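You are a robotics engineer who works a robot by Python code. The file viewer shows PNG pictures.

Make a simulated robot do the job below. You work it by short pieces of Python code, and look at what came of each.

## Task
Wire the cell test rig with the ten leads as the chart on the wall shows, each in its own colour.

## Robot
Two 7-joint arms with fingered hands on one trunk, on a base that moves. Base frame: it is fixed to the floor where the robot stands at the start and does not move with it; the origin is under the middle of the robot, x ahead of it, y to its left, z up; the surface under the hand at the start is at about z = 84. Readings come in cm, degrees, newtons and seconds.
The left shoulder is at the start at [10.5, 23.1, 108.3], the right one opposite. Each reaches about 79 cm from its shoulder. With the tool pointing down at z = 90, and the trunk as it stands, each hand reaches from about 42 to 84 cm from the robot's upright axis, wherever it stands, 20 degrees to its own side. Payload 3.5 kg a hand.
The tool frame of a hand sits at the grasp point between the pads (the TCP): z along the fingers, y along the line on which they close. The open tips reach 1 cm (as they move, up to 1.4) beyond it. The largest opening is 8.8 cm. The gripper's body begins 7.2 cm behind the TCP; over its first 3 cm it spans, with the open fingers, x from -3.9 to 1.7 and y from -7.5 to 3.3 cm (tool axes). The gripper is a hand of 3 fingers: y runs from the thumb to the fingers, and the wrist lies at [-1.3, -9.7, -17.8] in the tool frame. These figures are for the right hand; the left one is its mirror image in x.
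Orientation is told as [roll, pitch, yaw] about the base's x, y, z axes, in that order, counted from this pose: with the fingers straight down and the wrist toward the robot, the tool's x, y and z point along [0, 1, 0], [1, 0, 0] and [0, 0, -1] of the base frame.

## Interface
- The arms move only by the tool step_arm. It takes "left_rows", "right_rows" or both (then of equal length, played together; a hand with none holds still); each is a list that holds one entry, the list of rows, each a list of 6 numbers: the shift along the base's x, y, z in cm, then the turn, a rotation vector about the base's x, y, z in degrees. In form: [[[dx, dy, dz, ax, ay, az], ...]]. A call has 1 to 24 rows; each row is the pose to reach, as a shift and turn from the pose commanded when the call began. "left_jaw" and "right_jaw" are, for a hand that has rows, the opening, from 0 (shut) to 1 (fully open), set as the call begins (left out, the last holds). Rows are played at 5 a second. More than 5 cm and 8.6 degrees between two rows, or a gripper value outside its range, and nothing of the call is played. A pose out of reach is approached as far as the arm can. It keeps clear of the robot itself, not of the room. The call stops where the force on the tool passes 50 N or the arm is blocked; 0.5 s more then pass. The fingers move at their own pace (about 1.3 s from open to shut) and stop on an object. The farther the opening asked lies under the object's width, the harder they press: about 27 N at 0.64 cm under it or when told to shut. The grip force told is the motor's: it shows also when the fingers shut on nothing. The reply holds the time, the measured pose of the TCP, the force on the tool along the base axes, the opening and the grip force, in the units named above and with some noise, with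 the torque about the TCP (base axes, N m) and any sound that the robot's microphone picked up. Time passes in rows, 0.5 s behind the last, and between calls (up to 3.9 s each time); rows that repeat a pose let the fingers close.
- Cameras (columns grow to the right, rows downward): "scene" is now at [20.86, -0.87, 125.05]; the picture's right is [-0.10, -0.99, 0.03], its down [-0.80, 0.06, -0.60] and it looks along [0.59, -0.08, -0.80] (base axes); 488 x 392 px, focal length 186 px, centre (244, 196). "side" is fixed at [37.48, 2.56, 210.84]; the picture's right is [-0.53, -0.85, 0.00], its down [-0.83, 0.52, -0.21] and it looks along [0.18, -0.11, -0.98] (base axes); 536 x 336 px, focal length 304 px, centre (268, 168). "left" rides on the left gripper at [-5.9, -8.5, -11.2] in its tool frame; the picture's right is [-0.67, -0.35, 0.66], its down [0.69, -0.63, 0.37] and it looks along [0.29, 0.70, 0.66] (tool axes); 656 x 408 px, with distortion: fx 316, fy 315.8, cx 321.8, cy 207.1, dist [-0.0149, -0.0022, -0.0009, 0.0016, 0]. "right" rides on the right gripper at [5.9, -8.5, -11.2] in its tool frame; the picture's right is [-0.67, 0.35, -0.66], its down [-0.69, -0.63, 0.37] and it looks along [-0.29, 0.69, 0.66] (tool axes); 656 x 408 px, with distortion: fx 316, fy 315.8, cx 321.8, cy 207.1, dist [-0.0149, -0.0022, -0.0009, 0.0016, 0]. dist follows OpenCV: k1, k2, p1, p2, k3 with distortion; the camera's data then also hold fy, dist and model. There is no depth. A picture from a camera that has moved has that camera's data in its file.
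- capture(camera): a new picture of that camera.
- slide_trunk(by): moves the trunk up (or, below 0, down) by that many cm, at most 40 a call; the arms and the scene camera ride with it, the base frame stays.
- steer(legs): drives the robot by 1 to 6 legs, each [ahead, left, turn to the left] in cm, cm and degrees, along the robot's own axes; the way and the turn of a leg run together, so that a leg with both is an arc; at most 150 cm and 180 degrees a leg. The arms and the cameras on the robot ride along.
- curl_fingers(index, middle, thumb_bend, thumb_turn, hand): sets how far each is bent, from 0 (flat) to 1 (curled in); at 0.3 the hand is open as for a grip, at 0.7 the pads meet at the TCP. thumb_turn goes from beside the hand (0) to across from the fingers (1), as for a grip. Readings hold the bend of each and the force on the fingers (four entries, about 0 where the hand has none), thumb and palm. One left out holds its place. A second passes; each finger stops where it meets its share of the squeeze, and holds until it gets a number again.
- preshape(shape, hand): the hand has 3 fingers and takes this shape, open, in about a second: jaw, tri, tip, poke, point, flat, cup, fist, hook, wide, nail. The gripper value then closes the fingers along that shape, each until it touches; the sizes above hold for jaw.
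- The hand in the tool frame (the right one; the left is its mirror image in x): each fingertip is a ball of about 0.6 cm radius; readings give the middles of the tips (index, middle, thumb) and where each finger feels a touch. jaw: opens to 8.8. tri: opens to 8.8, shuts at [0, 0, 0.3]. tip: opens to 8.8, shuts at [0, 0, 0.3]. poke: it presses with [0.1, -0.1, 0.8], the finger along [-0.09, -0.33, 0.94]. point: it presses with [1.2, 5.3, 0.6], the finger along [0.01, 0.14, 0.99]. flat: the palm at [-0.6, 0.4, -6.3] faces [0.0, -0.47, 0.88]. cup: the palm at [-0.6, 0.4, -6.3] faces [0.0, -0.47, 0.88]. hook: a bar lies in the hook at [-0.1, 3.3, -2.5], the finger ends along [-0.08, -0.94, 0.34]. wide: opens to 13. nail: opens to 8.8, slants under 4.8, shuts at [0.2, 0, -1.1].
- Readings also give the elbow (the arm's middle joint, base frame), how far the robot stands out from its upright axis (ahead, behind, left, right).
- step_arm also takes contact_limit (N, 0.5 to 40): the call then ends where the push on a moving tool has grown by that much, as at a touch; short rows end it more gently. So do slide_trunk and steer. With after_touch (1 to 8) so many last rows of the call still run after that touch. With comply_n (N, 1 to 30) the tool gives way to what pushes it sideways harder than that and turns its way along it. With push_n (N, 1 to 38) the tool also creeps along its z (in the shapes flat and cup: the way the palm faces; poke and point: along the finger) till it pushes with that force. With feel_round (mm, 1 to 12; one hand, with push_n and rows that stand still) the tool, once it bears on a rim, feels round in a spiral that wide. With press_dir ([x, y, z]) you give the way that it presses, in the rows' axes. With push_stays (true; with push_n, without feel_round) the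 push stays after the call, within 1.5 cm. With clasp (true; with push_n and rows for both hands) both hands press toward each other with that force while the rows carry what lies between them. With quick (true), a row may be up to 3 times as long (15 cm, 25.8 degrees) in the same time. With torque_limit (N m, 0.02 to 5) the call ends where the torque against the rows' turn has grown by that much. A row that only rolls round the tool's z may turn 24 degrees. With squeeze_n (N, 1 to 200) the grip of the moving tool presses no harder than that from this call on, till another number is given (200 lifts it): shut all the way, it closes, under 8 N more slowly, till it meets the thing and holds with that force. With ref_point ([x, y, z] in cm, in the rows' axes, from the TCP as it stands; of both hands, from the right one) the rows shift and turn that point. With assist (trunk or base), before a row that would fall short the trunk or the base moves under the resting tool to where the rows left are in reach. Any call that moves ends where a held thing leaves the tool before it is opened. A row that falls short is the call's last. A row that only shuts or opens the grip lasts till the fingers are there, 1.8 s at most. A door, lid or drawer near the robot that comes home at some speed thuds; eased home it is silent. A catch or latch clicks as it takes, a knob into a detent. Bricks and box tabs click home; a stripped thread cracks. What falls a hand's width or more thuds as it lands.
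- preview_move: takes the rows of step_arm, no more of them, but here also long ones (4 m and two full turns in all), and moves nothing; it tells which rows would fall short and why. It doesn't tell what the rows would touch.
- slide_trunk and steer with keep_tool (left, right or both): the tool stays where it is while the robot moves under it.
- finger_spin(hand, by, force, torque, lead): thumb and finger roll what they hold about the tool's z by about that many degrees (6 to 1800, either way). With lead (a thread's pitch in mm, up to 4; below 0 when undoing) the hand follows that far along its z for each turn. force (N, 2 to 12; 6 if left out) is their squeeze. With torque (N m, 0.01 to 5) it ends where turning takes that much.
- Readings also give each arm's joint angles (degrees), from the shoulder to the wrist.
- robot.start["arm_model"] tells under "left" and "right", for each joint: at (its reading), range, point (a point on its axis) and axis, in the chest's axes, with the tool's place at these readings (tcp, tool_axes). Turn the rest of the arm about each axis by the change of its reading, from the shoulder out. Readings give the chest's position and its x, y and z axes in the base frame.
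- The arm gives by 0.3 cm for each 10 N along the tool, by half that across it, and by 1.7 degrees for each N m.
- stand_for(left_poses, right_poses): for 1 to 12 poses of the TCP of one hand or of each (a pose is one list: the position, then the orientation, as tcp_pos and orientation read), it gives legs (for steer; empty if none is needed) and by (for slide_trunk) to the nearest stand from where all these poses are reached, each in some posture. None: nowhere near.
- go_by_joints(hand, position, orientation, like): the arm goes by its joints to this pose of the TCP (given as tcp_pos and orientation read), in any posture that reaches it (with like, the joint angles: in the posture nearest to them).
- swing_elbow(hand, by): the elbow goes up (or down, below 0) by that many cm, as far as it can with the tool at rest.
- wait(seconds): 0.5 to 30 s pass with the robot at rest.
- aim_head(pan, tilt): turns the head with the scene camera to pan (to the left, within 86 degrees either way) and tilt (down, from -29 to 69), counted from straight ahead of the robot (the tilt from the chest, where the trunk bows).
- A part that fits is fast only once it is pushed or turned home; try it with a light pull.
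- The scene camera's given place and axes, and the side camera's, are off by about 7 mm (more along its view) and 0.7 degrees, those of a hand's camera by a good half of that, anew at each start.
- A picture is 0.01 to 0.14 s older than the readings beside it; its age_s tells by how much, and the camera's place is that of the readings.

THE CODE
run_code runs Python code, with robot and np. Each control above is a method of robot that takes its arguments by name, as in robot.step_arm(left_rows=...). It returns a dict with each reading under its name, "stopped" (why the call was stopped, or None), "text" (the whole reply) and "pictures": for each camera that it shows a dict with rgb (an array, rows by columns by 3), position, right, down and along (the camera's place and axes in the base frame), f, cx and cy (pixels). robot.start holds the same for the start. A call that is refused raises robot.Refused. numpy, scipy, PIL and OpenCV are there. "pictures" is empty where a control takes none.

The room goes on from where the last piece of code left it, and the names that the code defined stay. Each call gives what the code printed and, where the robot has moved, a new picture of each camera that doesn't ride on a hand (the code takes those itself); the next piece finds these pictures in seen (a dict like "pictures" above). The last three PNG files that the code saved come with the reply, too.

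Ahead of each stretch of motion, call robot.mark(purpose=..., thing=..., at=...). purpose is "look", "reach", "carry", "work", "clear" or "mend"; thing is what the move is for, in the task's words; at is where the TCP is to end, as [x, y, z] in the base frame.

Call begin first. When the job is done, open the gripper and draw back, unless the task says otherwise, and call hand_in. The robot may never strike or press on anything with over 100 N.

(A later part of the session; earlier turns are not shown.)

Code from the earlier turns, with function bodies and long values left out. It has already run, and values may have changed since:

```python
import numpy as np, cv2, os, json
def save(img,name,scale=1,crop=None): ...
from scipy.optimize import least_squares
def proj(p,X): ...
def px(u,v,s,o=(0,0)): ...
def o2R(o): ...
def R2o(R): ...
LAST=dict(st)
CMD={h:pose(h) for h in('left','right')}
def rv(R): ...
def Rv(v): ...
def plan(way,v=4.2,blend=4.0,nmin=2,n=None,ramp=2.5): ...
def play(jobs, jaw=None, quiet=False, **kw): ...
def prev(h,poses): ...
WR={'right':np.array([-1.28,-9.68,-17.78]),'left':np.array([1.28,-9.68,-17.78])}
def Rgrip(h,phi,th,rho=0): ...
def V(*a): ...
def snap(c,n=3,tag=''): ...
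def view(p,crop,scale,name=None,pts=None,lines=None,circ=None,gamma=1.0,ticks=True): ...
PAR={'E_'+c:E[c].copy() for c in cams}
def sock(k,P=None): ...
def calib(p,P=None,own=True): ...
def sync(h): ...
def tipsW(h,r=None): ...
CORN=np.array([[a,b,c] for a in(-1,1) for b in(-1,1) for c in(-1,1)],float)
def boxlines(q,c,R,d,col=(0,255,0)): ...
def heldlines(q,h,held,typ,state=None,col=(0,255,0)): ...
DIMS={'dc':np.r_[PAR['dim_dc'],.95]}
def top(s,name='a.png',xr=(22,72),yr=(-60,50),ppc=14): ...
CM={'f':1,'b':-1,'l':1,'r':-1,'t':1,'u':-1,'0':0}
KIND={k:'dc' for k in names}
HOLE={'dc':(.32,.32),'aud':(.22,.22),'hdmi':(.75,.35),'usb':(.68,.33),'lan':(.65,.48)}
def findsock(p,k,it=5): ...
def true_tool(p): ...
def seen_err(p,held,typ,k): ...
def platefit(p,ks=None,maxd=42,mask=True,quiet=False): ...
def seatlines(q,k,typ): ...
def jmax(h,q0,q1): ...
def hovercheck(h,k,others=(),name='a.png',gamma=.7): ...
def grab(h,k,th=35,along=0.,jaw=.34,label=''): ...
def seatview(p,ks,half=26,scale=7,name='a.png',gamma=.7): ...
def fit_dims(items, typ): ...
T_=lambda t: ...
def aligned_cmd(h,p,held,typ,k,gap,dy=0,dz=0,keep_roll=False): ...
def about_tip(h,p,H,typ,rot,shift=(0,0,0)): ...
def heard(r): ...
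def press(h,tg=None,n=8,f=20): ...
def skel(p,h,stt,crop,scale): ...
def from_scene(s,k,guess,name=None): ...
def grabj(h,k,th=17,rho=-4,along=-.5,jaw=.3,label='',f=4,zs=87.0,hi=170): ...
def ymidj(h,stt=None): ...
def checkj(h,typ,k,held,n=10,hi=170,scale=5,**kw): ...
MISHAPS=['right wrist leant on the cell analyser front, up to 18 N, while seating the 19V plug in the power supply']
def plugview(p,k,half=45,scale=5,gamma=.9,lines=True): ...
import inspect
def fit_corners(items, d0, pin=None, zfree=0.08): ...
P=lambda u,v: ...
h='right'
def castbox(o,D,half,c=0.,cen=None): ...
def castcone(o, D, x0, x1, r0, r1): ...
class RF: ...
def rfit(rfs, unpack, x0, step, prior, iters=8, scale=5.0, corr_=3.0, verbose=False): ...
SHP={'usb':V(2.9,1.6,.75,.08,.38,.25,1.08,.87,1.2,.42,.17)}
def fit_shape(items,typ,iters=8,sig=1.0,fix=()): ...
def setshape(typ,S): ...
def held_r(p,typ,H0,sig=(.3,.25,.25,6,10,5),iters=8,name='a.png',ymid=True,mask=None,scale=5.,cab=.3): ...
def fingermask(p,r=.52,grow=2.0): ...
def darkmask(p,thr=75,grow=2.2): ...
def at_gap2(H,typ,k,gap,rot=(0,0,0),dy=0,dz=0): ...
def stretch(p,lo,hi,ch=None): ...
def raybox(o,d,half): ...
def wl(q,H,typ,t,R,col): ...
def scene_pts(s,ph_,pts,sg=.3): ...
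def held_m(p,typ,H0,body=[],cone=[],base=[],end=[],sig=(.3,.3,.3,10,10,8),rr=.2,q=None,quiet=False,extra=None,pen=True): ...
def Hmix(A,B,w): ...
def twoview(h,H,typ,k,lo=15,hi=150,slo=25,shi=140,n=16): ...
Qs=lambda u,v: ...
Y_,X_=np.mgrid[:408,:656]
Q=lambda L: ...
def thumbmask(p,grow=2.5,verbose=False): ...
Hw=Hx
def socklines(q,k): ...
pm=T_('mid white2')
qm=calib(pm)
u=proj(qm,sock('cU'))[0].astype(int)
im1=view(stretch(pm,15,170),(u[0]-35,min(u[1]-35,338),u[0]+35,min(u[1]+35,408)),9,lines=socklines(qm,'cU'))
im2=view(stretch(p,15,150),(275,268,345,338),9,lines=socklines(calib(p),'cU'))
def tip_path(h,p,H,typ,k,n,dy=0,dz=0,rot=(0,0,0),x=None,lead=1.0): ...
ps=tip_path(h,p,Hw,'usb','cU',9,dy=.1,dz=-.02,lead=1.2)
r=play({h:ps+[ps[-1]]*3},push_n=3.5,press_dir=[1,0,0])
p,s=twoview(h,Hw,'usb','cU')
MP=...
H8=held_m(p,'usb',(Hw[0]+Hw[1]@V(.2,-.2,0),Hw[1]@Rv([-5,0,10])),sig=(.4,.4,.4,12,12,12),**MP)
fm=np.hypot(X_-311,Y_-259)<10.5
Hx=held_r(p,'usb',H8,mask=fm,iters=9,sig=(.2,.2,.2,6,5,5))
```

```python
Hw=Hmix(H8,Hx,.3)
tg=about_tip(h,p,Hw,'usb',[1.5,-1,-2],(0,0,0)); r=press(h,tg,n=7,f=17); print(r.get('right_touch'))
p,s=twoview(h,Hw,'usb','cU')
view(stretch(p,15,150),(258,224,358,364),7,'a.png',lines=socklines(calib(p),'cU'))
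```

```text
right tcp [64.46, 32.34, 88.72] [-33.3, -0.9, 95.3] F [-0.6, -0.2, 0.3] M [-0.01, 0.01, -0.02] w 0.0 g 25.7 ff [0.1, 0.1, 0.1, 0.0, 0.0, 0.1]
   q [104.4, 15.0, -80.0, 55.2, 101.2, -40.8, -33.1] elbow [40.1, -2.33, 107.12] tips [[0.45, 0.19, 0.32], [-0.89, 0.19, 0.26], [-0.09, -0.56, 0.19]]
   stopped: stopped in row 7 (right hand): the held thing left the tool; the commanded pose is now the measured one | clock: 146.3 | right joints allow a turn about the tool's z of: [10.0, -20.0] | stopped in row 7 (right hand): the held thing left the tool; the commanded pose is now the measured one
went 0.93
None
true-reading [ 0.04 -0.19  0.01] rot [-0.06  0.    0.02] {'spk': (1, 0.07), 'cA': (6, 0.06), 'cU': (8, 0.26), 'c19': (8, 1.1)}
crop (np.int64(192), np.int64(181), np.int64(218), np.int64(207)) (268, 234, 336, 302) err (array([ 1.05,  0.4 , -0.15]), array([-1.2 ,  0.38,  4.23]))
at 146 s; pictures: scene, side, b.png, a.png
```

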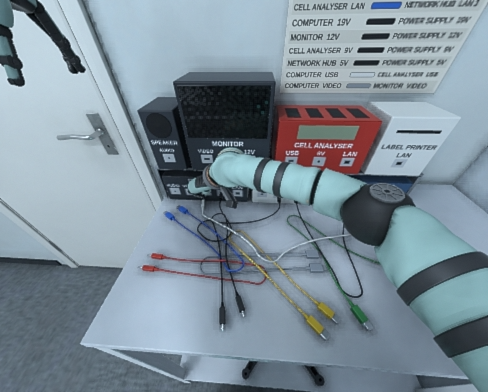

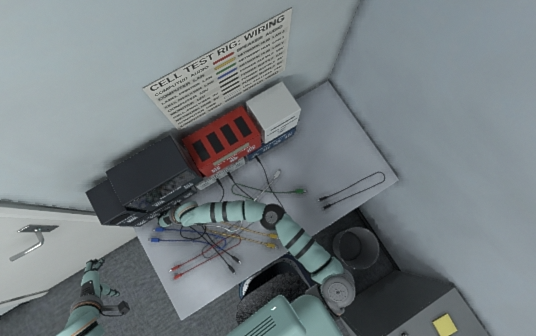

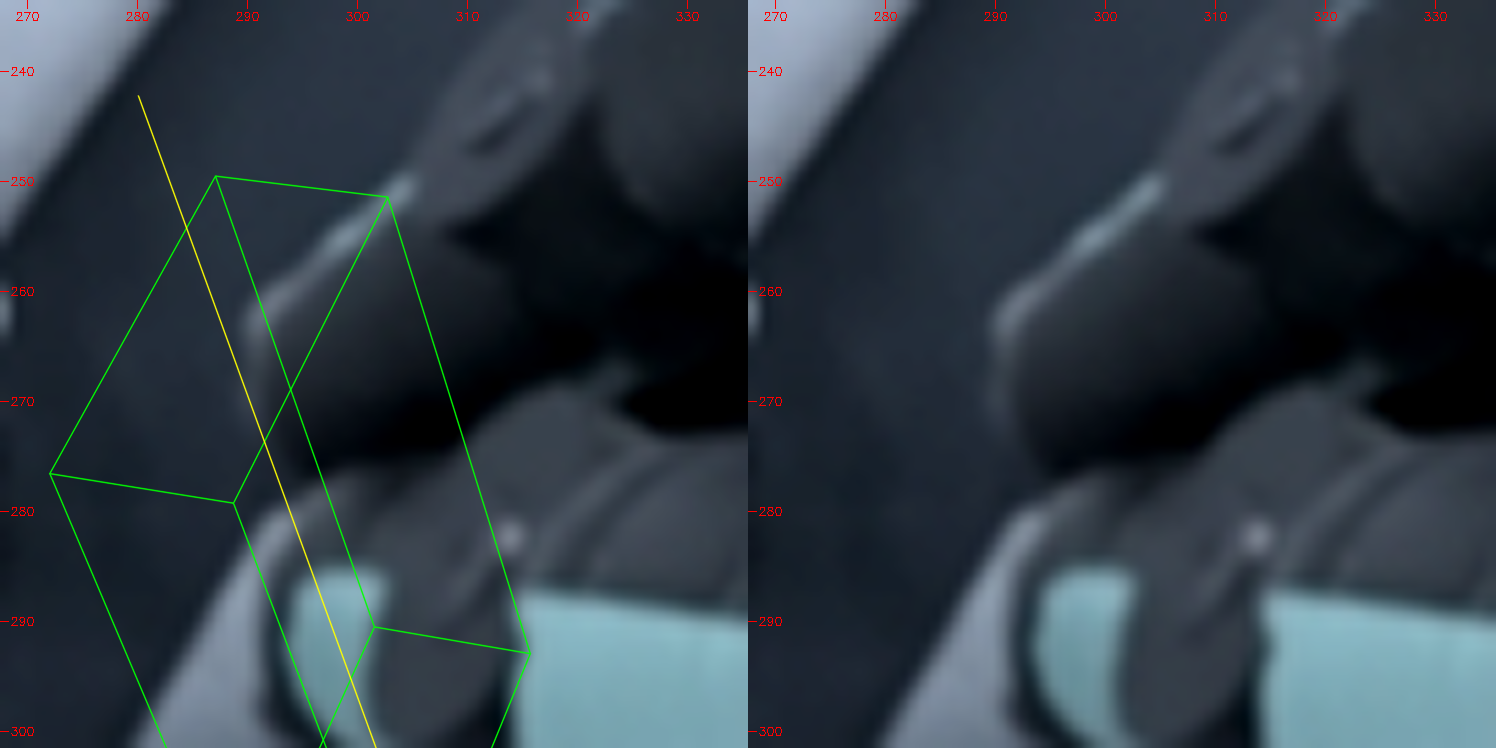

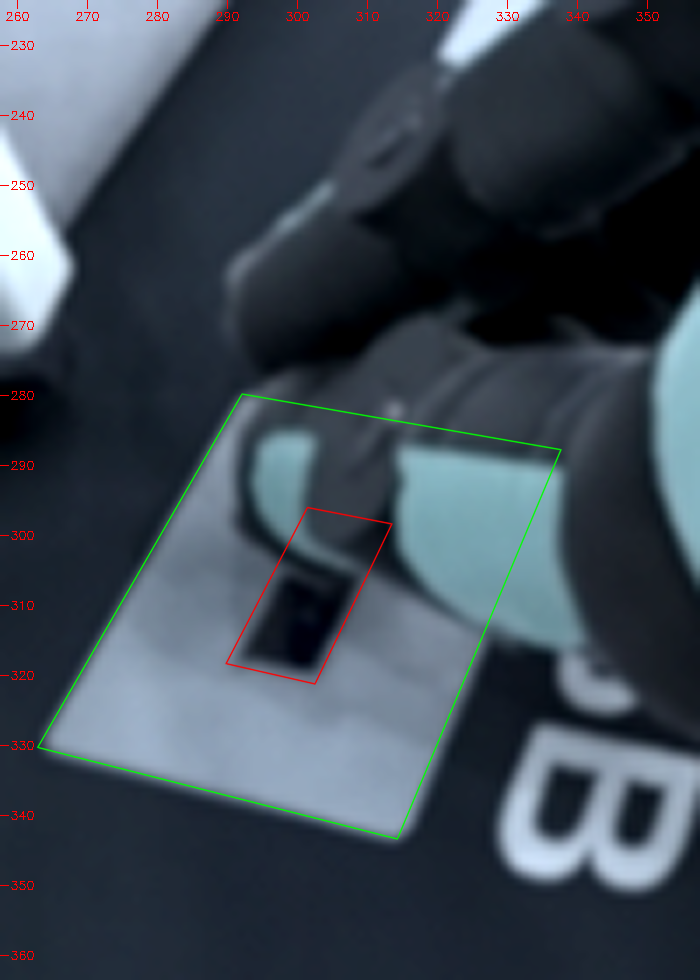

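```python
MISHAPS.append('white plug slipped out of the pinch while being pressed into COMPUTER USB and dropped about 3 cm onto the table')
save(view(p,(0,0,656,408),2,gamma=.7),'a.png'); top(s,'b.png'); view(stretch(p,15,200),(160,170,300,310),7,'c.png')
```

```text
at 146 s; pictures: a.png, b.png, c.png
```

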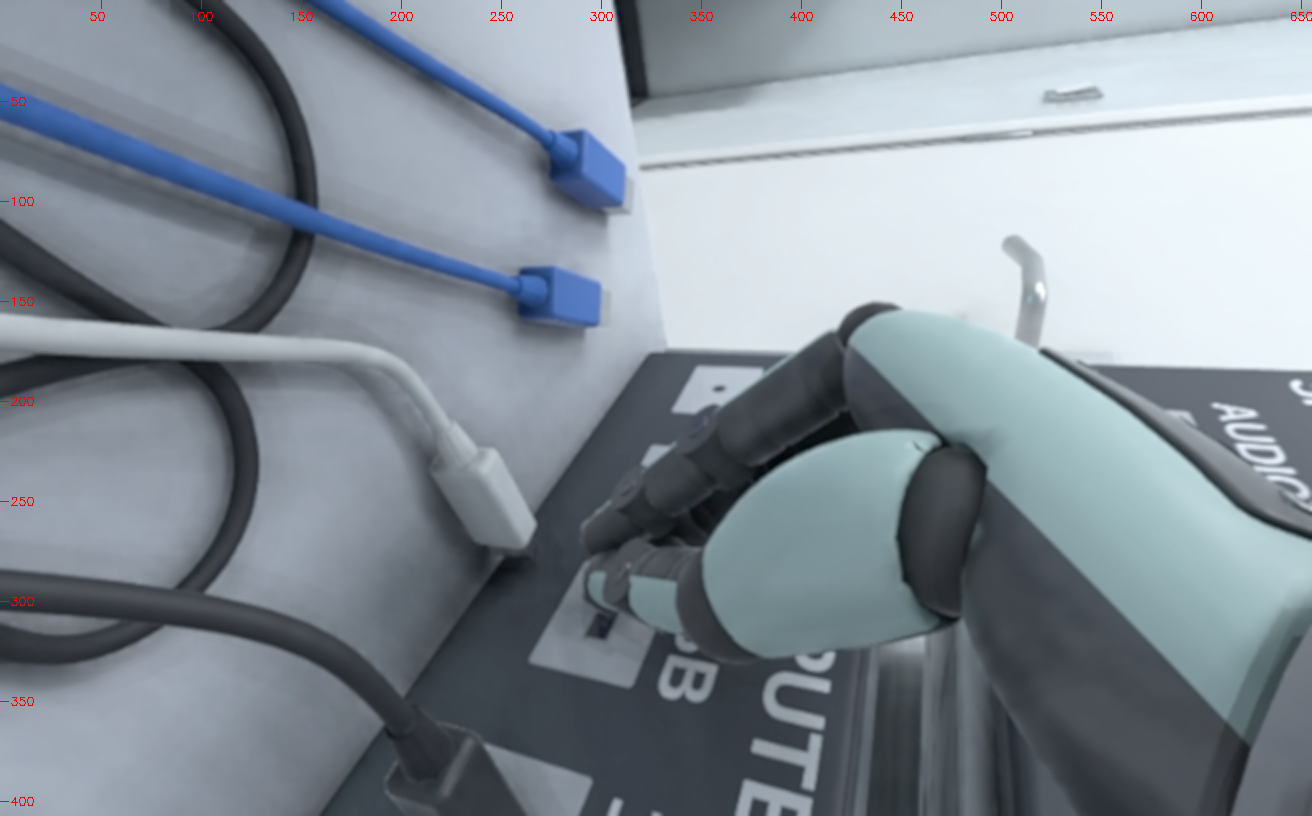

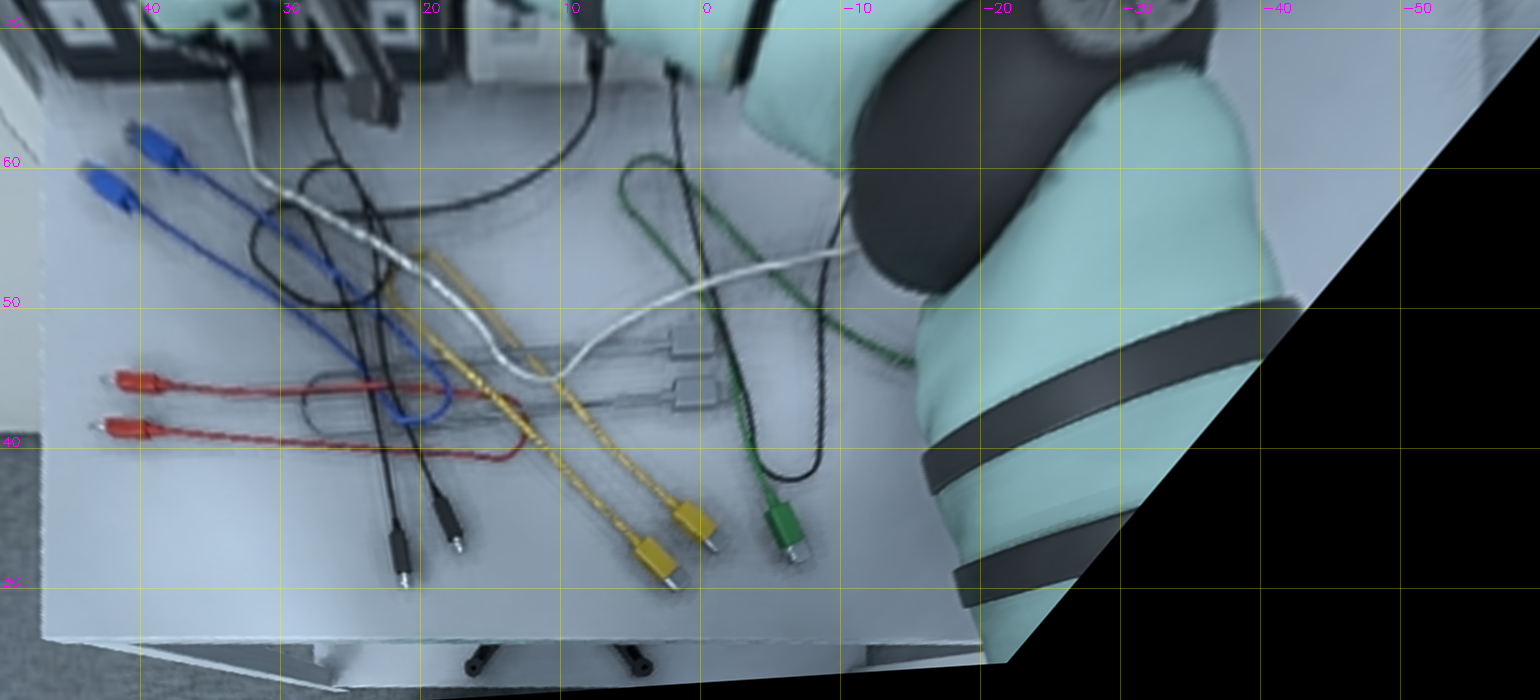

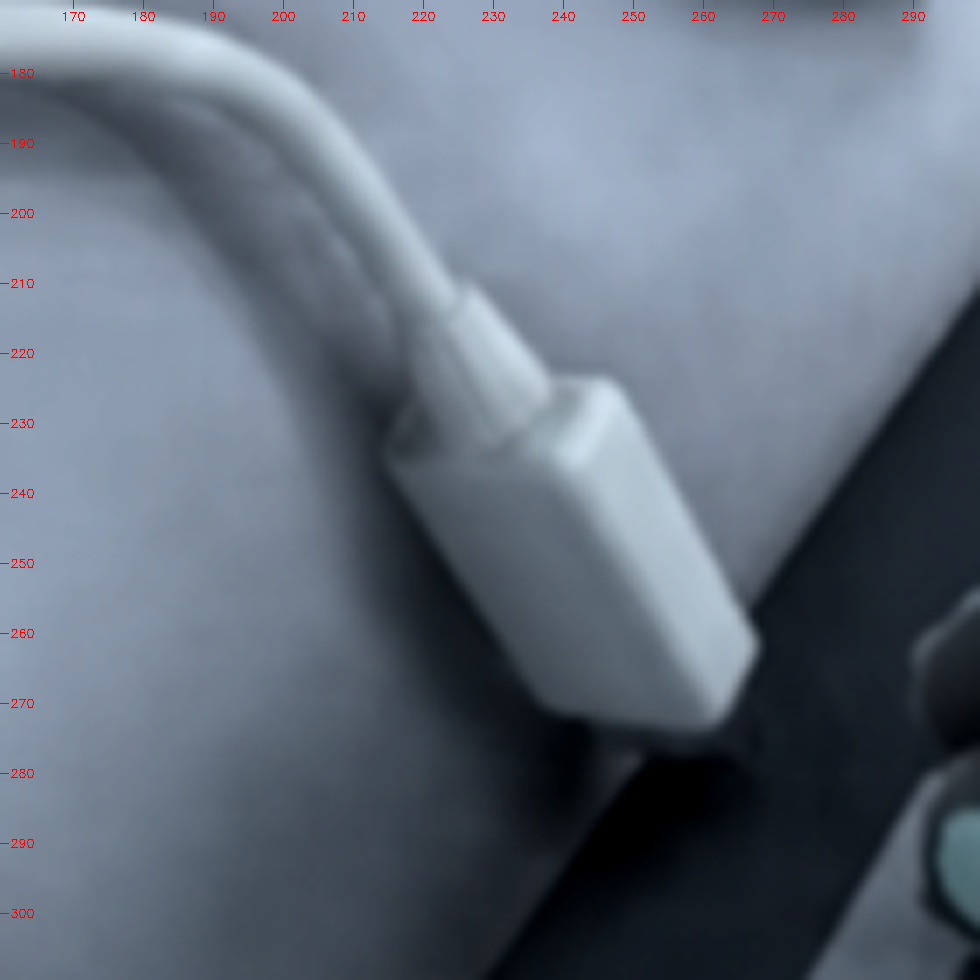

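```python
def free_r(p,typ,c0,R0,sig=(.5,.5,.5,10,10,10),mask=None,iters=8,name='a.png',table=False,cab=.3,scale=5.):
    q=calib(p); S=SHP[typ]; un=lambda x:[(c0+R0@x[:3],R0@Rv(x[3:]),S)]; rf=RF(p,q,*un(np.zeros(6))[0],mask=mask,pad=12,cab=cab,ss=3)
    def pr(x):
        c,R,_=un(x)[0]; return np.r_[x/np.array(sig),[((c+(CORN*S[:3]/2)@R.T)[:,2].min()-PAR['zt'][0])/.05] if table else []]
    x,C=rfit([rf],un,np.zeros(6),[.025,.025,.025,1.5,1,1],pr,iters,scale=scale); c,R,_=un(x)[0]
    print('centre',c,'rpy',R2rpy(R),'change',x,'+-',np.sqrt(np.diag(C)),'rms',round(float(np.sqrt((rf.r**2).mean())),1),'lowest',round((c+(CORN*S[:3]/2)@R.T)[:,2].min(),2))
    if name: save(rf.pic(5),name)
    return c,R
from scipy.spatial.transform import Rotation as Rot_
def R2rpy(R): return Rot_.from_matrix(R).as_euler('xyz',degrees=True)
def free_pts(p,typ,c0,R0,pts,zt=True):
    q=calib(p); d=DIMS[typ][:3]-.08; mk=lambda x:(c0+x[:3],R0@Rv(x[3:]))
    def res(x):
        c,R=mk(x); r=[(proj(q,c+R@(V(*[CM[k] for k in n])*d/2))[0]-uv)/.8 for n,uv in pts.items()]
        return np.r_[np.concatenate(r),[((c+(CORN*DIMS[typ][:3]/2)@R.T)[:,2].min()-PAR['zt'][0])/.1] if zt else [],x[3:]/20]
    s=least_squares(res,np.zeros(6)); c,R=mk(s.x); print(c,R2rpy(R),s.fun.round(1)); return c,R
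Q7=lambda u,v:px(u,v,7,(160,170))
# standing with its former left side down: plug -y is up, plug -z faces the camera
c0,R0=free_pts(p,'usb',V(63.6,32.8,85),Rv([0,0,10])@Rv([-90,0,0]),dict(blu=Q7(383,458),bru=Q7(578,462),brt=Q7(618,378),frt=Q7(762,648),fru=Q7(718,735),flu=Q7(545,712)))
cs,Rs=free_r(p,'usb',c0,R0,table=True)
```

```text
[63.68 32.45 85.01] [-95.29   0.95   9.27] [-1.  -1.  -0.1  0.1  0.5  0.8 -0.4  0.6  1.4 -0.8 -0.1  0.3 -0.5 -0.3  0.   0. ]
centre [63.67 32.46 85.2 ] rpy [-83.84  -3.99  14.73] change [-0.   -0.18  0.   11.58 -5.5  -4.9 ] +- [0.01 0.03 0.01 0.65 0.33 0.46] rms 7.8 lowest 84.26
at 146 s; pictures: a.png
```

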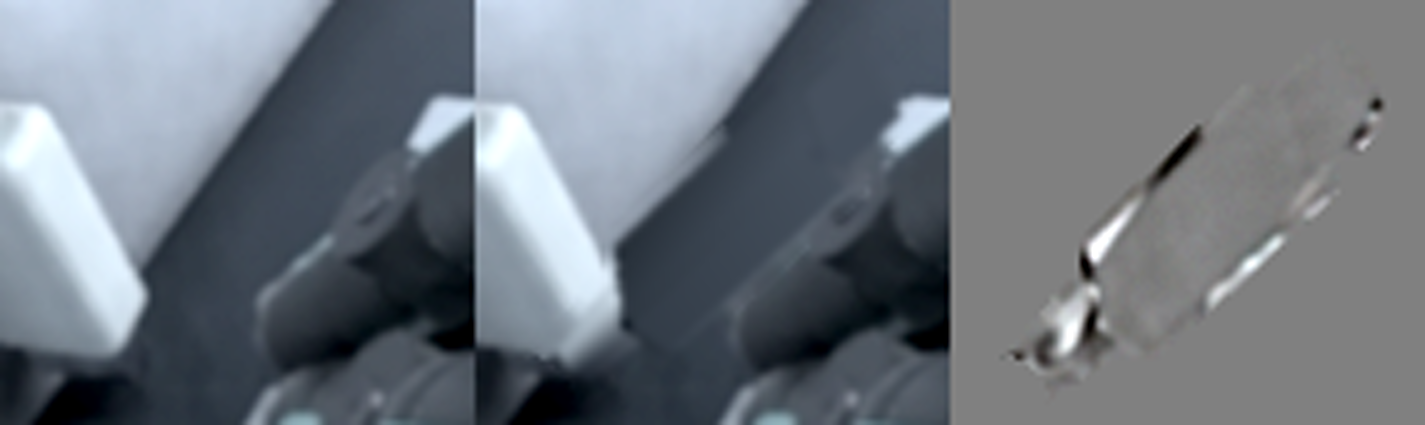

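```python
q=calib(p); print(proj(q,c0+(CORN*SHP['usb'][:3]/2)@R0.T)); print(c0,R0,SHP['usb'])
view(stretch(p,15,200),(160,170,300,310),6,'a.png',lines=boxlines(q,c0,R0,DIMS['usb'][:3]))
```

```text
[[273.89 272.52]
 [264.11 262.8 ]
 [273.77 260.46]
 [264.8  251.39]
 [315.75 237.78]
 [306.44 227.5 ]
 [312.21 228.45]
 [303.63 218.9 ]]
[63.68 32.45 85.01] [[ 0.99 -0.   -0.16]
 [ 0.16 -0.09  0.98]
 [-0.02 -1.   -0.09]] [3.   1.6  0.79 0.12 0.39 0.26 1.03 0.84 1.25 0.36 0.21]
at 146 s; pictures: a.png
```

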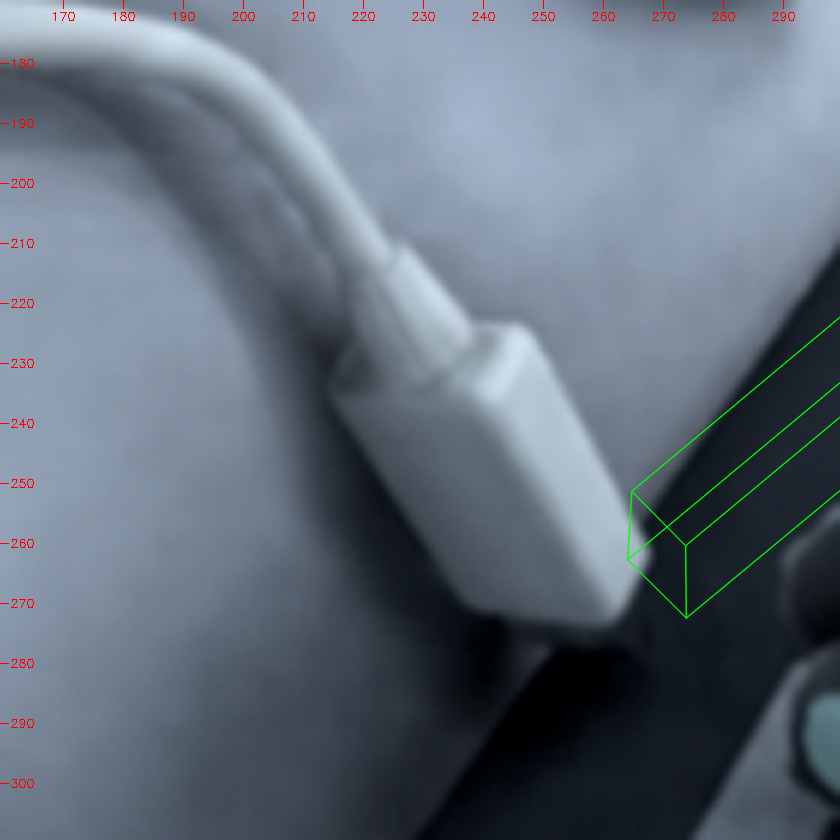

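```python
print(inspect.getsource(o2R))
cS,RS=c0.copy(),R0.copy(); R0=np.array([[0,1,0],[1,0,0],[0,0,-1.]])
import types,dis,builtins
used=set()
def walk(co):
    for i in dis.get_instructions(co):
        if i.opname=='LOAD_GLOBAL': used.add(i.argval)
    for k in co.co_consts:
        if isinstance(k,types.CodeType): walk(k)
for n,f in list(globals().items()):
    if isinstance(f,types.FunctionType) and f.__globals__ is globals(): walk(f.__code__)
data=sorted(n for n in used if n in globals() and not callable(globals()[n]) and not isinstance(globals()[n],types.ModuleType)); print(data)
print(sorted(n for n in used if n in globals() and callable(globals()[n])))
print(o2R(LAST['right_orientation'])@V(0,0,1))
cs,Rs_=free_r(p,'usb',cS,RS,table=True)
```

```text
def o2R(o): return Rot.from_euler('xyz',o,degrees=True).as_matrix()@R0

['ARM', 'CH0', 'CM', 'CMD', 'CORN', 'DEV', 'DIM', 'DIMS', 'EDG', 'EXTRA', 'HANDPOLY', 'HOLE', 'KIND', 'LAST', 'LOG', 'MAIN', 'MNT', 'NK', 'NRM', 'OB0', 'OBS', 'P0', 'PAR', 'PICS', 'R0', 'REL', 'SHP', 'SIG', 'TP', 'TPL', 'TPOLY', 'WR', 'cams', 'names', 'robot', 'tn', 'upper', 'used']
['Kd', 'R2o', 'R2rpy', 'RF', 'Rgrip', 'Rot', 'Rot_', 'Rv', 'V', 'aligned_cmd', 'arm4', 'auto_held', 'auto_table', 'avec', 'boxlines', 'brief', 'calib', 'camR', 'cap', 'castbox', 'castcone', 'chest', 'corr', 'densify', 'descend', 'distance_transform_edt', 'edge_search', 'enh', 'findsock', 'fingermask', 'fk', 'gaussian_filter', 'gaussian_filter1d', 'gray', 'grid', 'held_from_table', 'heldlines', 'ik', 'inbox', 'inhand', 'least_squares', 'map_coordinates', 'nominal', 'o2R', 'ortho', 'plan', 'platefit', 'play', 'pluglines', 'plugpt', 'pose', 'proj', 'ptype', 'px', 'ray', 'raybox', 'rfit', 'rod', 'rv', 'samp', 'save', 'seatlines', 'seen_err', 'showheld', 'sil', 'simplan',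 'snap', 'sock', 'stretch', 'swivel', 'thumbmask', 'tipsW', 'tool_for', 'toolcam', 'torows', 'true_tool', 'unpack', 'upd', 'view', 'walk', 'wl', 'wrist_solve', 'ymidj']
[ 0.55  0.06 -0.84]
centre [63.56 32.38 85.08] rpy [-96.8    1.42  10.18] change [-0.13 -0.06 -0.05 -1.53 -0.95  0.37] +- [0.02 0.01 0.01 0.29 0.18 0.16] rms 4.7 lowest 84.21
at 146 s; pictures: a.png
```

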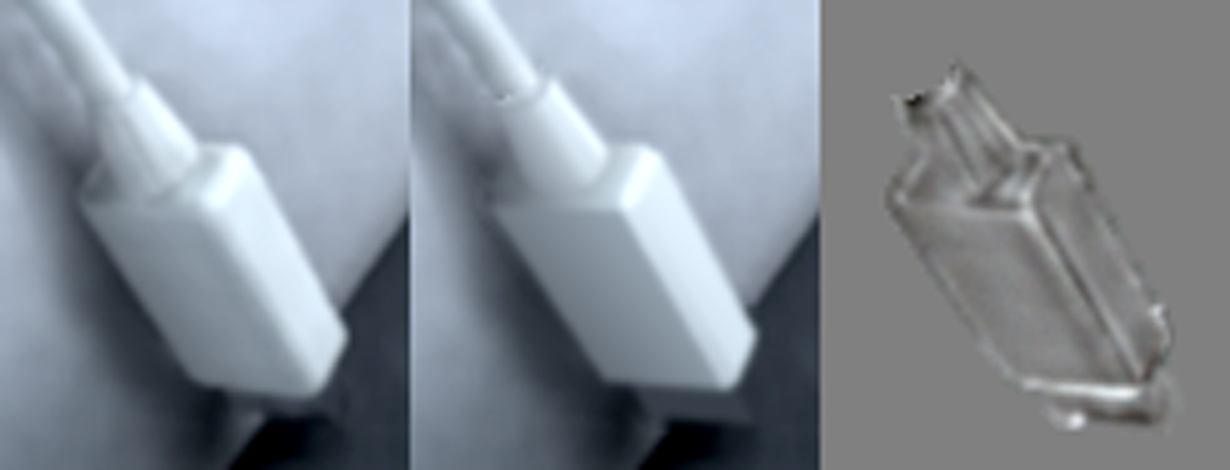

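```python
sync(h)
robot.mark(purpose='mend',thing='tip the fallen white plug flat',at=[62.6,31.1,86.1])
Rt=Rgrip(h,3,27,0); ti=Rt@V(.45,.19,.32); f_=lambda *x:(V(*x)-ti,Rt)
ps=plan([CMD[h],f_(63.2,34.6,87.6),f_(63.1,34.3,85.95),f_(63.0,32.6,85.9),f_(62.6,31.4,85.65)],v=.6,blend=.8,ramp=1)
print(len(ps),ps[-1][0]+Rt@WR[h])
r=play({h:ps},contact_limit=6)
p=snap(h,6,'toppled'); save(view(p,(156,108,456,408),3,gamma=.7),'a.png')
```

```text
15 [ 56.45  21.19 102.56]
right tcp [62.72, 31.36, 86.09] [-27.0, -0.3, 93.0] F [-0.4, -0.1, 0.1] M [0.01, -0.03, -0.01] w 0.0 g 27.3 ff [0.1, 0.0, 0.0, 0.0, 0.0, 0.1]
   q [102.5, 15.7, -80.2, 57.2, 102.2, -44.2, -27.6] elbow [40.3, -2.88, 106.19] tips [[0.36, -0.28, 0.21], [-1.0, 0.31, 0.47], [-0.27, 0.22, -0.04]]
   stopped: None | clock: 150.7 | right joints allow a turn about the tool's z of: [10.0, -20.0]
at 152 s; pictures: scene, side, a.png
```

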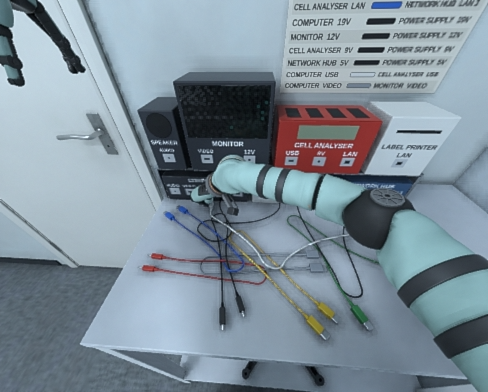

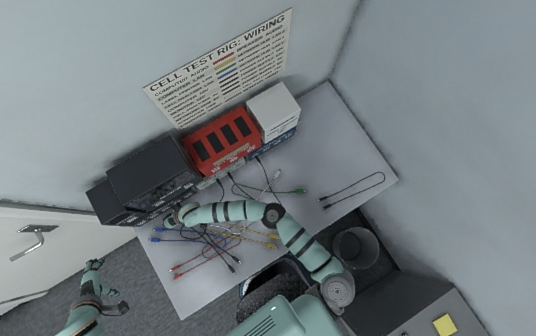

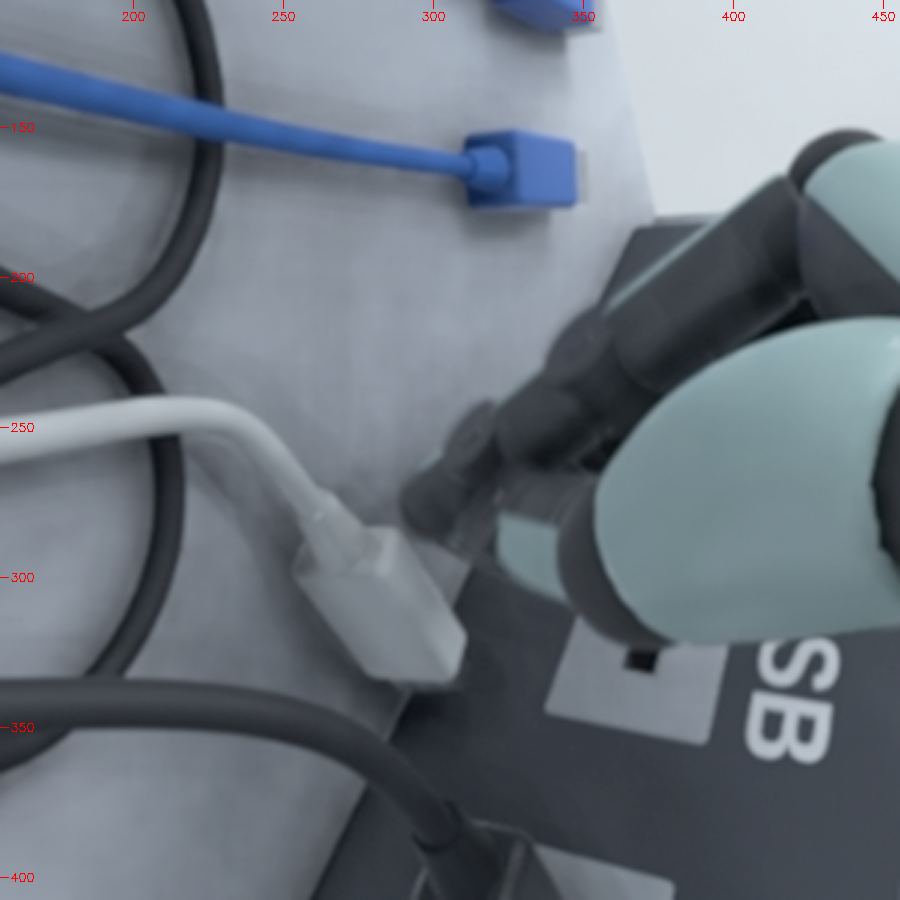

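```python
platefit(p)
Q3=lambda u,v:px(u,v,3,(156,108))
cS,RS=free_pts(p,'usb',V(63.6,30,85),Rv([0,0,0])@Rv([-90,0,0]),dict(blu=Q3(294,575),bru=Q3(383,565),brt=Q3(400,528),frt=Q3(468,640),fru=Q3(452,685),flu=Q3(368,680)))
cS,RS=free_r(p,'usb',cS,RS,table=True)
```

```text
true-reading [0.27 0.1  0.09] rot [-0.06  0.07  0.17] {'spk': (9, 0.09), 'c19': (1, 0.35)}
[63.89 30.1  84.99] [-99.22  -0.34   3.53] [-1.3 -1.6  1.   1.6 -0.3 -0.3 -1.1  0.8  1.5 -0.9  0.3  0.4 -0.8 -0.5 -0.2 -0. ]
centre [63.71 30.02 85.11] rpy [-98.9    0.92   5.24] change [-0.18 -0.1  -0.09  0.31 -1.88  0.97] +- [0.02 0.01 0.01 0.33 0.14 0.15] rms 5.8 lowest 84.23
at 152 s; pictures: a.png
```

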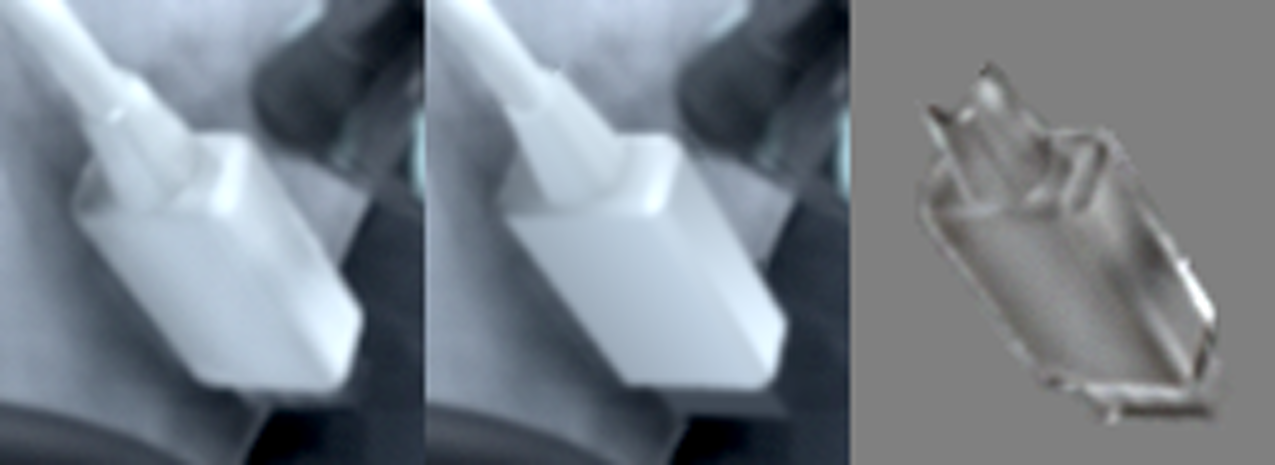

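```python
t,R=true_tool(p); off=CMD[h][0]-t; print(off)
Rt=Rgrip(h,2,27,6); ti=Rt@V(*LAST['right_fingertips'][0]); f_=lambda *x:(V(*x)-ti+off,Rt)
ps=plan([CMD[h],(CMD[h][0]+V(0,0,1.3),CMD[h][1]),f_(63.4,29.7,87.1),f_(63.4,29.65,86.55)],v=1.2,blend=.5,ramp=1)
r=play({h:ps})
pv=V(30.29,84.25); a0=np.arctan2(1.71,-.54); a1=np.arctan2(.8,1.6); ps=[]
for f in [0,0]+list(np.linspace(.1,1,9)):
    an=a0+(a1-a0)*f; ps.append(f_(63.4-.5*f,pv[0]+1.79*np.cos(an)-.1-.35*f,pv[1]+1.79*np.sin(an)+.52))
r=play({h:ps+[ps[-1]]*2},push_n=3,press_dir=[0,.2,-.98])
p=snap(h,6,'toppled'); save(view(p,(156,108,456,408),3,gamma=.7),'a.png')
```

```text
[-0.12 -0.24 -0.04]
right tcp [63.59, 29.61, 86.82] [-26.9, 6.1, 91.9] F [-0.7, 0.4, -0.2] M [0.01, 0.01, 0.04] w 0.0 g 27.2 ff [0.0, 0.0, 0.0, 0.1, 0.1, 0.0]
   q [105.1, 15.2, -81.1, 55.1, 104.3, -51.4, -25.9] elbow [39.99, -2.17, 107.56] tips [[0.47, -0.63, 0.06], [-1.19, 0.42, 0.4], [-0.29, 0.52, -0.09]]
   stopped: None | clock: 155.5 | right joints allow a turn about the tool's z of: [10.0, -20.0]
right tcp [62.96, 31.49, 85.76] [-26.9, 6.2, 91.8] F [-0.9, -0.2, 4.8] M [-0.04, 0.05, -0.02] w 0.0 g 23.5 ff [0.0, 0.0, 0.1, 0.0, 0.0, 0.0]
   q [104.7, 11.0, -81.0, 50.8, 103.3, -50.8, -26.3] elbow [39.73, -0.25, 106.83] tips [[0.31, -0.54, -0.01], [-1.0, 0.14, 0.26], [-0.21, 0.93, -0.23]]
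   stopped: None | clock: 158.7 | right joints allow a turn about the tool's z of: [10.0, -20.0]
at 160 s; pictures: scene, side, a.png
```

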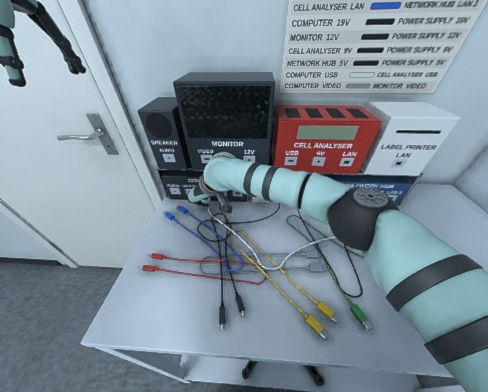

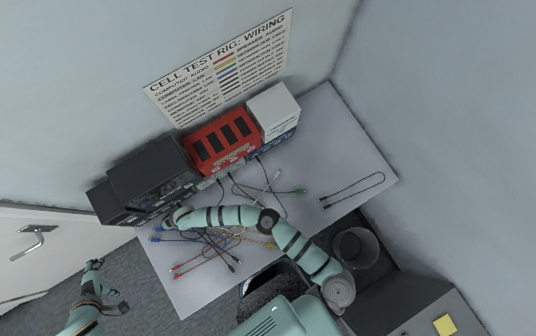

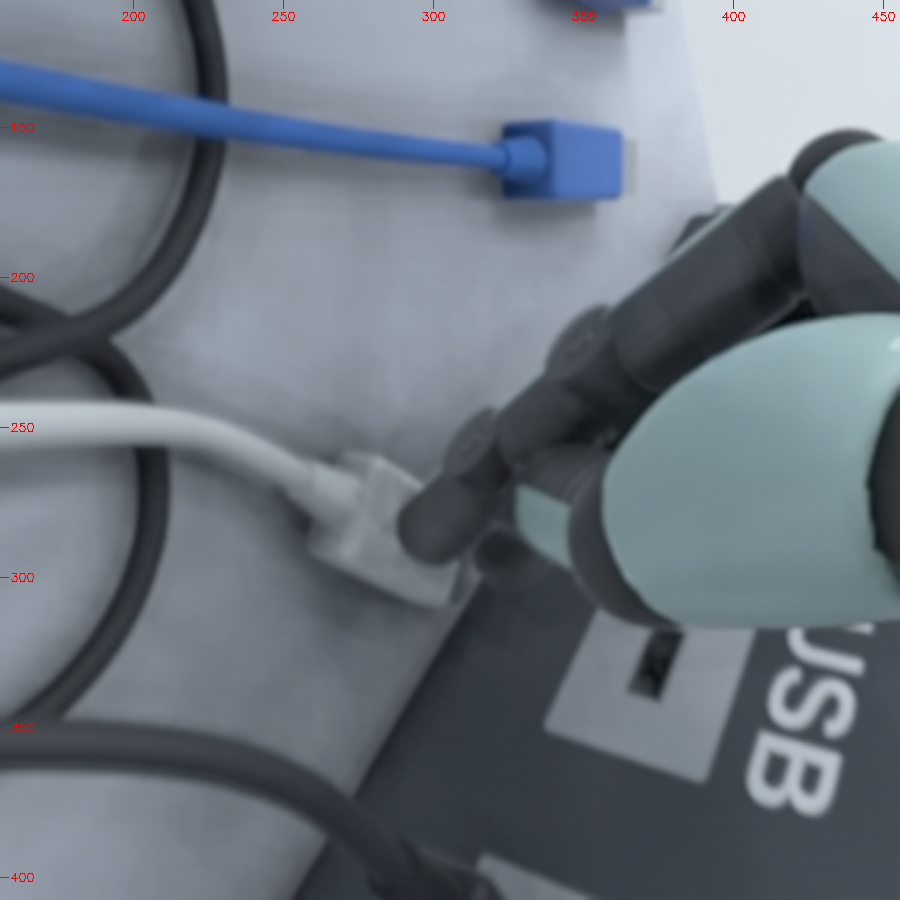

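```python
p=snap(h,12,'pinned'); platefit(p)
view(stretch(p,30,170),(230,240,330,325),9,'b.png')
cS,RS=free_pts(p,'usb',V(63,31.5,84.6),Rv([0,0,30]),dict(bru=Q3(305,552),brt=Q3(345,560),blt=Q3(378,455),frt=Q3(443,608)))
fm=darkmask(p,80,2)|(np.hypot(X_-301,Y_-282)<16)
cS,RS=free_r(p,'usb',cS,RS,table=True,mask=fm,sig=(.5,.5,.3,3,3,10)); print(tipsW(h))
```

```text
true-reading [-0.1  -0.08 -0.01] rot [-0.   -0.03 -0.01] {'cU': (5, 0.13), 'c19': (2, 0.58)}
[62.98 30.75 84.7 ] [-3.38  1.94 24.13] [-0.1  0.   0.  -0.   0.1  0.   0.  -0.  -0.  -0.2  0.1 -0.3]
centre [63.02 30.72 84.72] rpy [-4.12  0.42 23.  ] change [ 0.03 -0.05  0.02 -0.71 -1.44 -1.22] +- [0.02 0.01 0.01 0.82 0.27 0.18] rms 4.1 lowest 84.26
[[62.7  30.93 85.69]
 [63.96 31.68 85.96]
 [63.01 32.45 85.96]]
at 164 s; pictures: b.png, a.png
```

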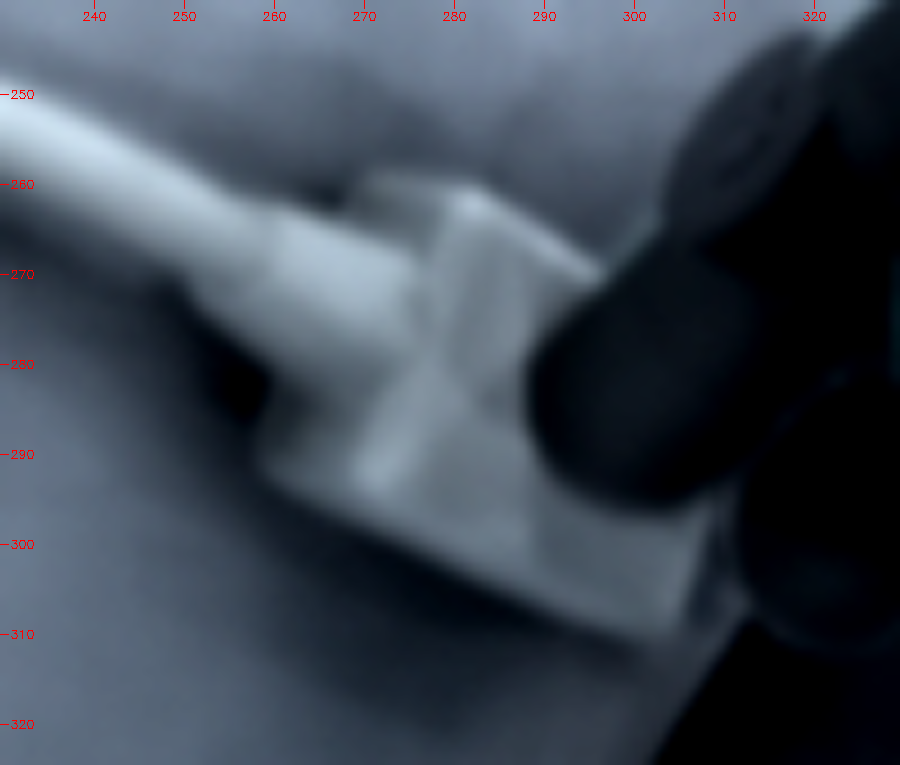

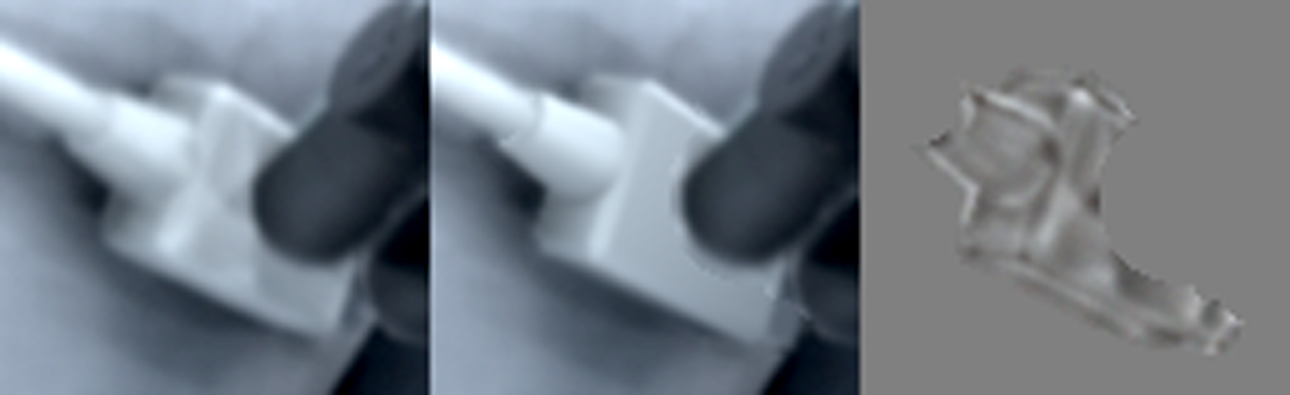

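```python
c=CMD[h]; tip=c[0]+c[1]@V(*LAST['right_fingertips'][0]); ps=[]
for f in (.15,.4,.65,.88,1):
    dR=Rv([0,0,-8*f]); ps.append((tip+V(-1.6,1.2,0)*f+dR@(c[0]-tip),dR@c[1]))
r=play({h:ps},push_n=3,press_dir=[0,0,-1])
c=CMD[h]; Rh=Rgrip(h,12,17,-6)
ps=plan([c,(c[0]+V(0,0,1.5),c[1]),(V(60.9,31.8,88.6),Rh)],v=2.2,ramp=1,blend=1)
r=play({h:ps[:1]},quiet=True); r=play({h:ps[1:]},jaw={h:.33})
p=snap(h,10,'hover white2 b'); platefit(p); save(view(p,(156,108,456,408),3,gamma=.7),'a.png')
```

```text
right tcp [61.5, 32.63, 85.68] [-27.0, 6.0, 83.8] F [-0.9, -0.5, 0.1] M [0.02, 0.01, -0.02] w 0.0 g 26.6 ff [0.0, 0.0, 0.0, 0.1, 0.1, 0.0]
   q [108.2, 10.2, -86.7, 55.5, 95.5, -49.3, -6.3] elbow [39.5, 0.74, 108.3] tips [[0.49, -0.47, 0.03], [-0.9, -0.58, -0.07], [-0.11, 1.29, -0.41]]
   stopped: None | clock: 167.8 | right joints allow a turn about the tool's z of: [90.0, -20.0]
right tcp [60.83, 31.95, 88.52] [-16.7, -6.2, 101.8] F [0.2, 0.2, 0.8] M [0.02, 0.0, -0.04] w 1.32 g 0.1 ff [0.0, 0.1, 0.0, 0.0, 0.1, 0.1]
   q [99.2, 12.7, -65.3, 48.0, 121.8, -61.4, -44.2] elbow [39.97, -1.97, 104.74] tips [[0.49, -0.2, -0.42], [-0.96, 0.02, -0.61], [-0.03, 0.82, -0.7]]
   stopped: None | clock: 170.5 | right joints allow a turn about the tool's z of: [30.0, -10.0]
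true-reading [ 0.13  0.01 -0.04] rot [-0.04  0.03 -0.02] {'cU': (13, 0.11)}
at 172 s; pictures: scene, side, a.png
```

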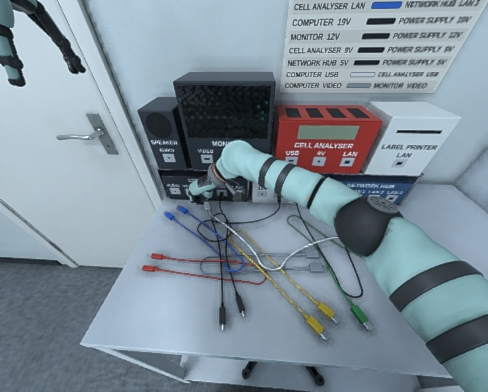

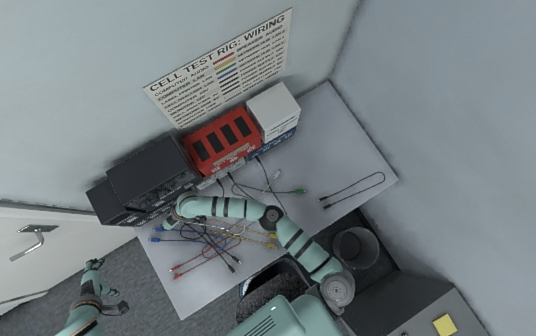

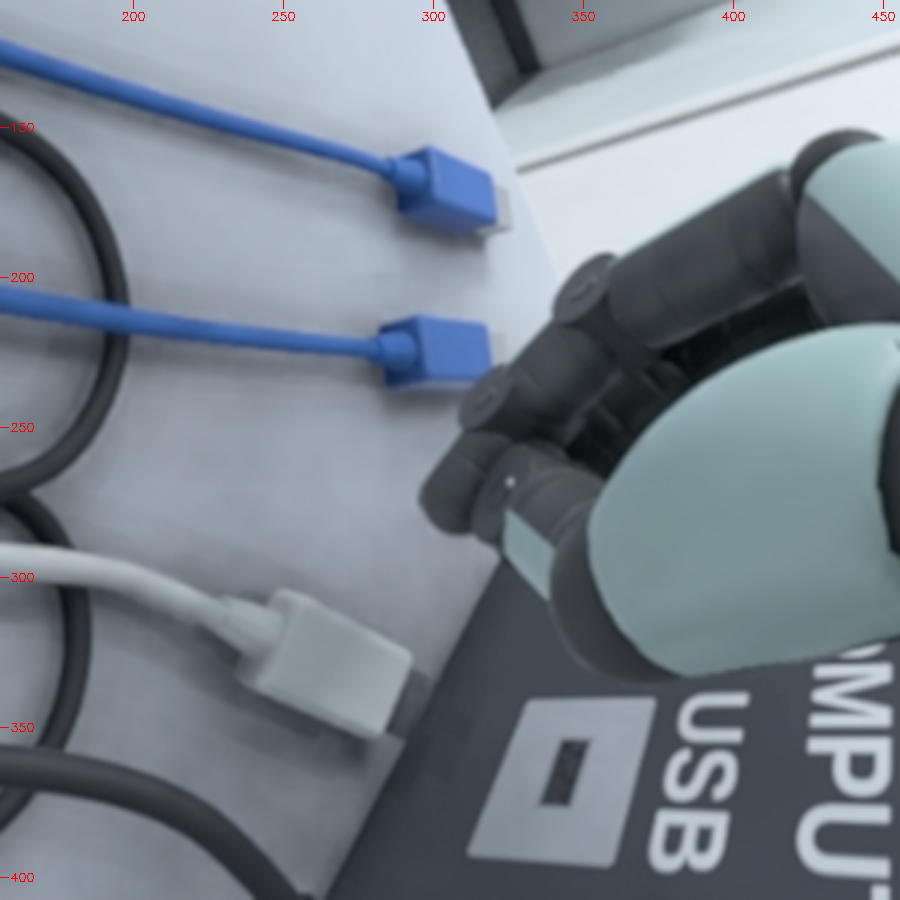

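```python
c=CMD[h]; r=play({h:[c]*3},jaw={h:.5}); print(r['right_bend'])
p=snap(h,10,'hover white2 b'); platefit(p); save(view(p,(156,108,456,408),3,gamma=.7),'b.png')
cS,RS=free_pts(p,'usb',V(63,31.5,84.6),Rv([0,0,25]),dict(bru=Q3(232,680),brt=Q3(262,685),blt=Q3(290,590),frt=Q3(378,740),flt=Q3(414,657)))
cS,RS=free_r(p,'usb',cS,RS,table=True,sig=(.5,.5,.3,5,5,10))
```

```text
right tcp [60.82, 31.97, 88.48] [-16.8, -6.0, 101.7] F [-0.4, -0.2, -0.6] M [0.01, 0.03, 0.0] w 4.33 g 0.0 ff [0.1, 0.0, 0.0, 0.1, 0.0, 0.1]
   q [99.2, 12.7, -65.4, 48.0, 121.7, -61.3, -44.1] elbow [39.97, -1.97, 104.74] tips [[0.52, 2.79, 0.35], [-0.87, 2.76, 0.33], [-0.07, -2.89, 0.15]]
   stopped: None | clock: 176.6 | right joints allow a turn about the tool's z of: [30.0, -10.0]
[0.5, 0.5, 0.51, 1.0]
true-reading [ 0.12 -0.01 -0.  ] rot [-0.04  0.03 -0.01] {'cU': (10, 0.13)}
[63.24 31.17 84.86] [ 8.39 -6.65 24.97] [-0.2  0.1 -1.6 -0.2  2.   0.2  1.7  0.9 -1.8 -1.  -0.3  0.4 -0.3  0. ]
centre [63.23 31.17 84.88] rpy [14.26 -3.8  26.23] change [-0.01  0.    0.03  5.98  3.04  0.68] +- [0.01 0.01 0.02 0.73 0.23 0.22] rms 13.2 lowest 84.21
at 177 s; pictures: scene, side, b.png, a.png
```

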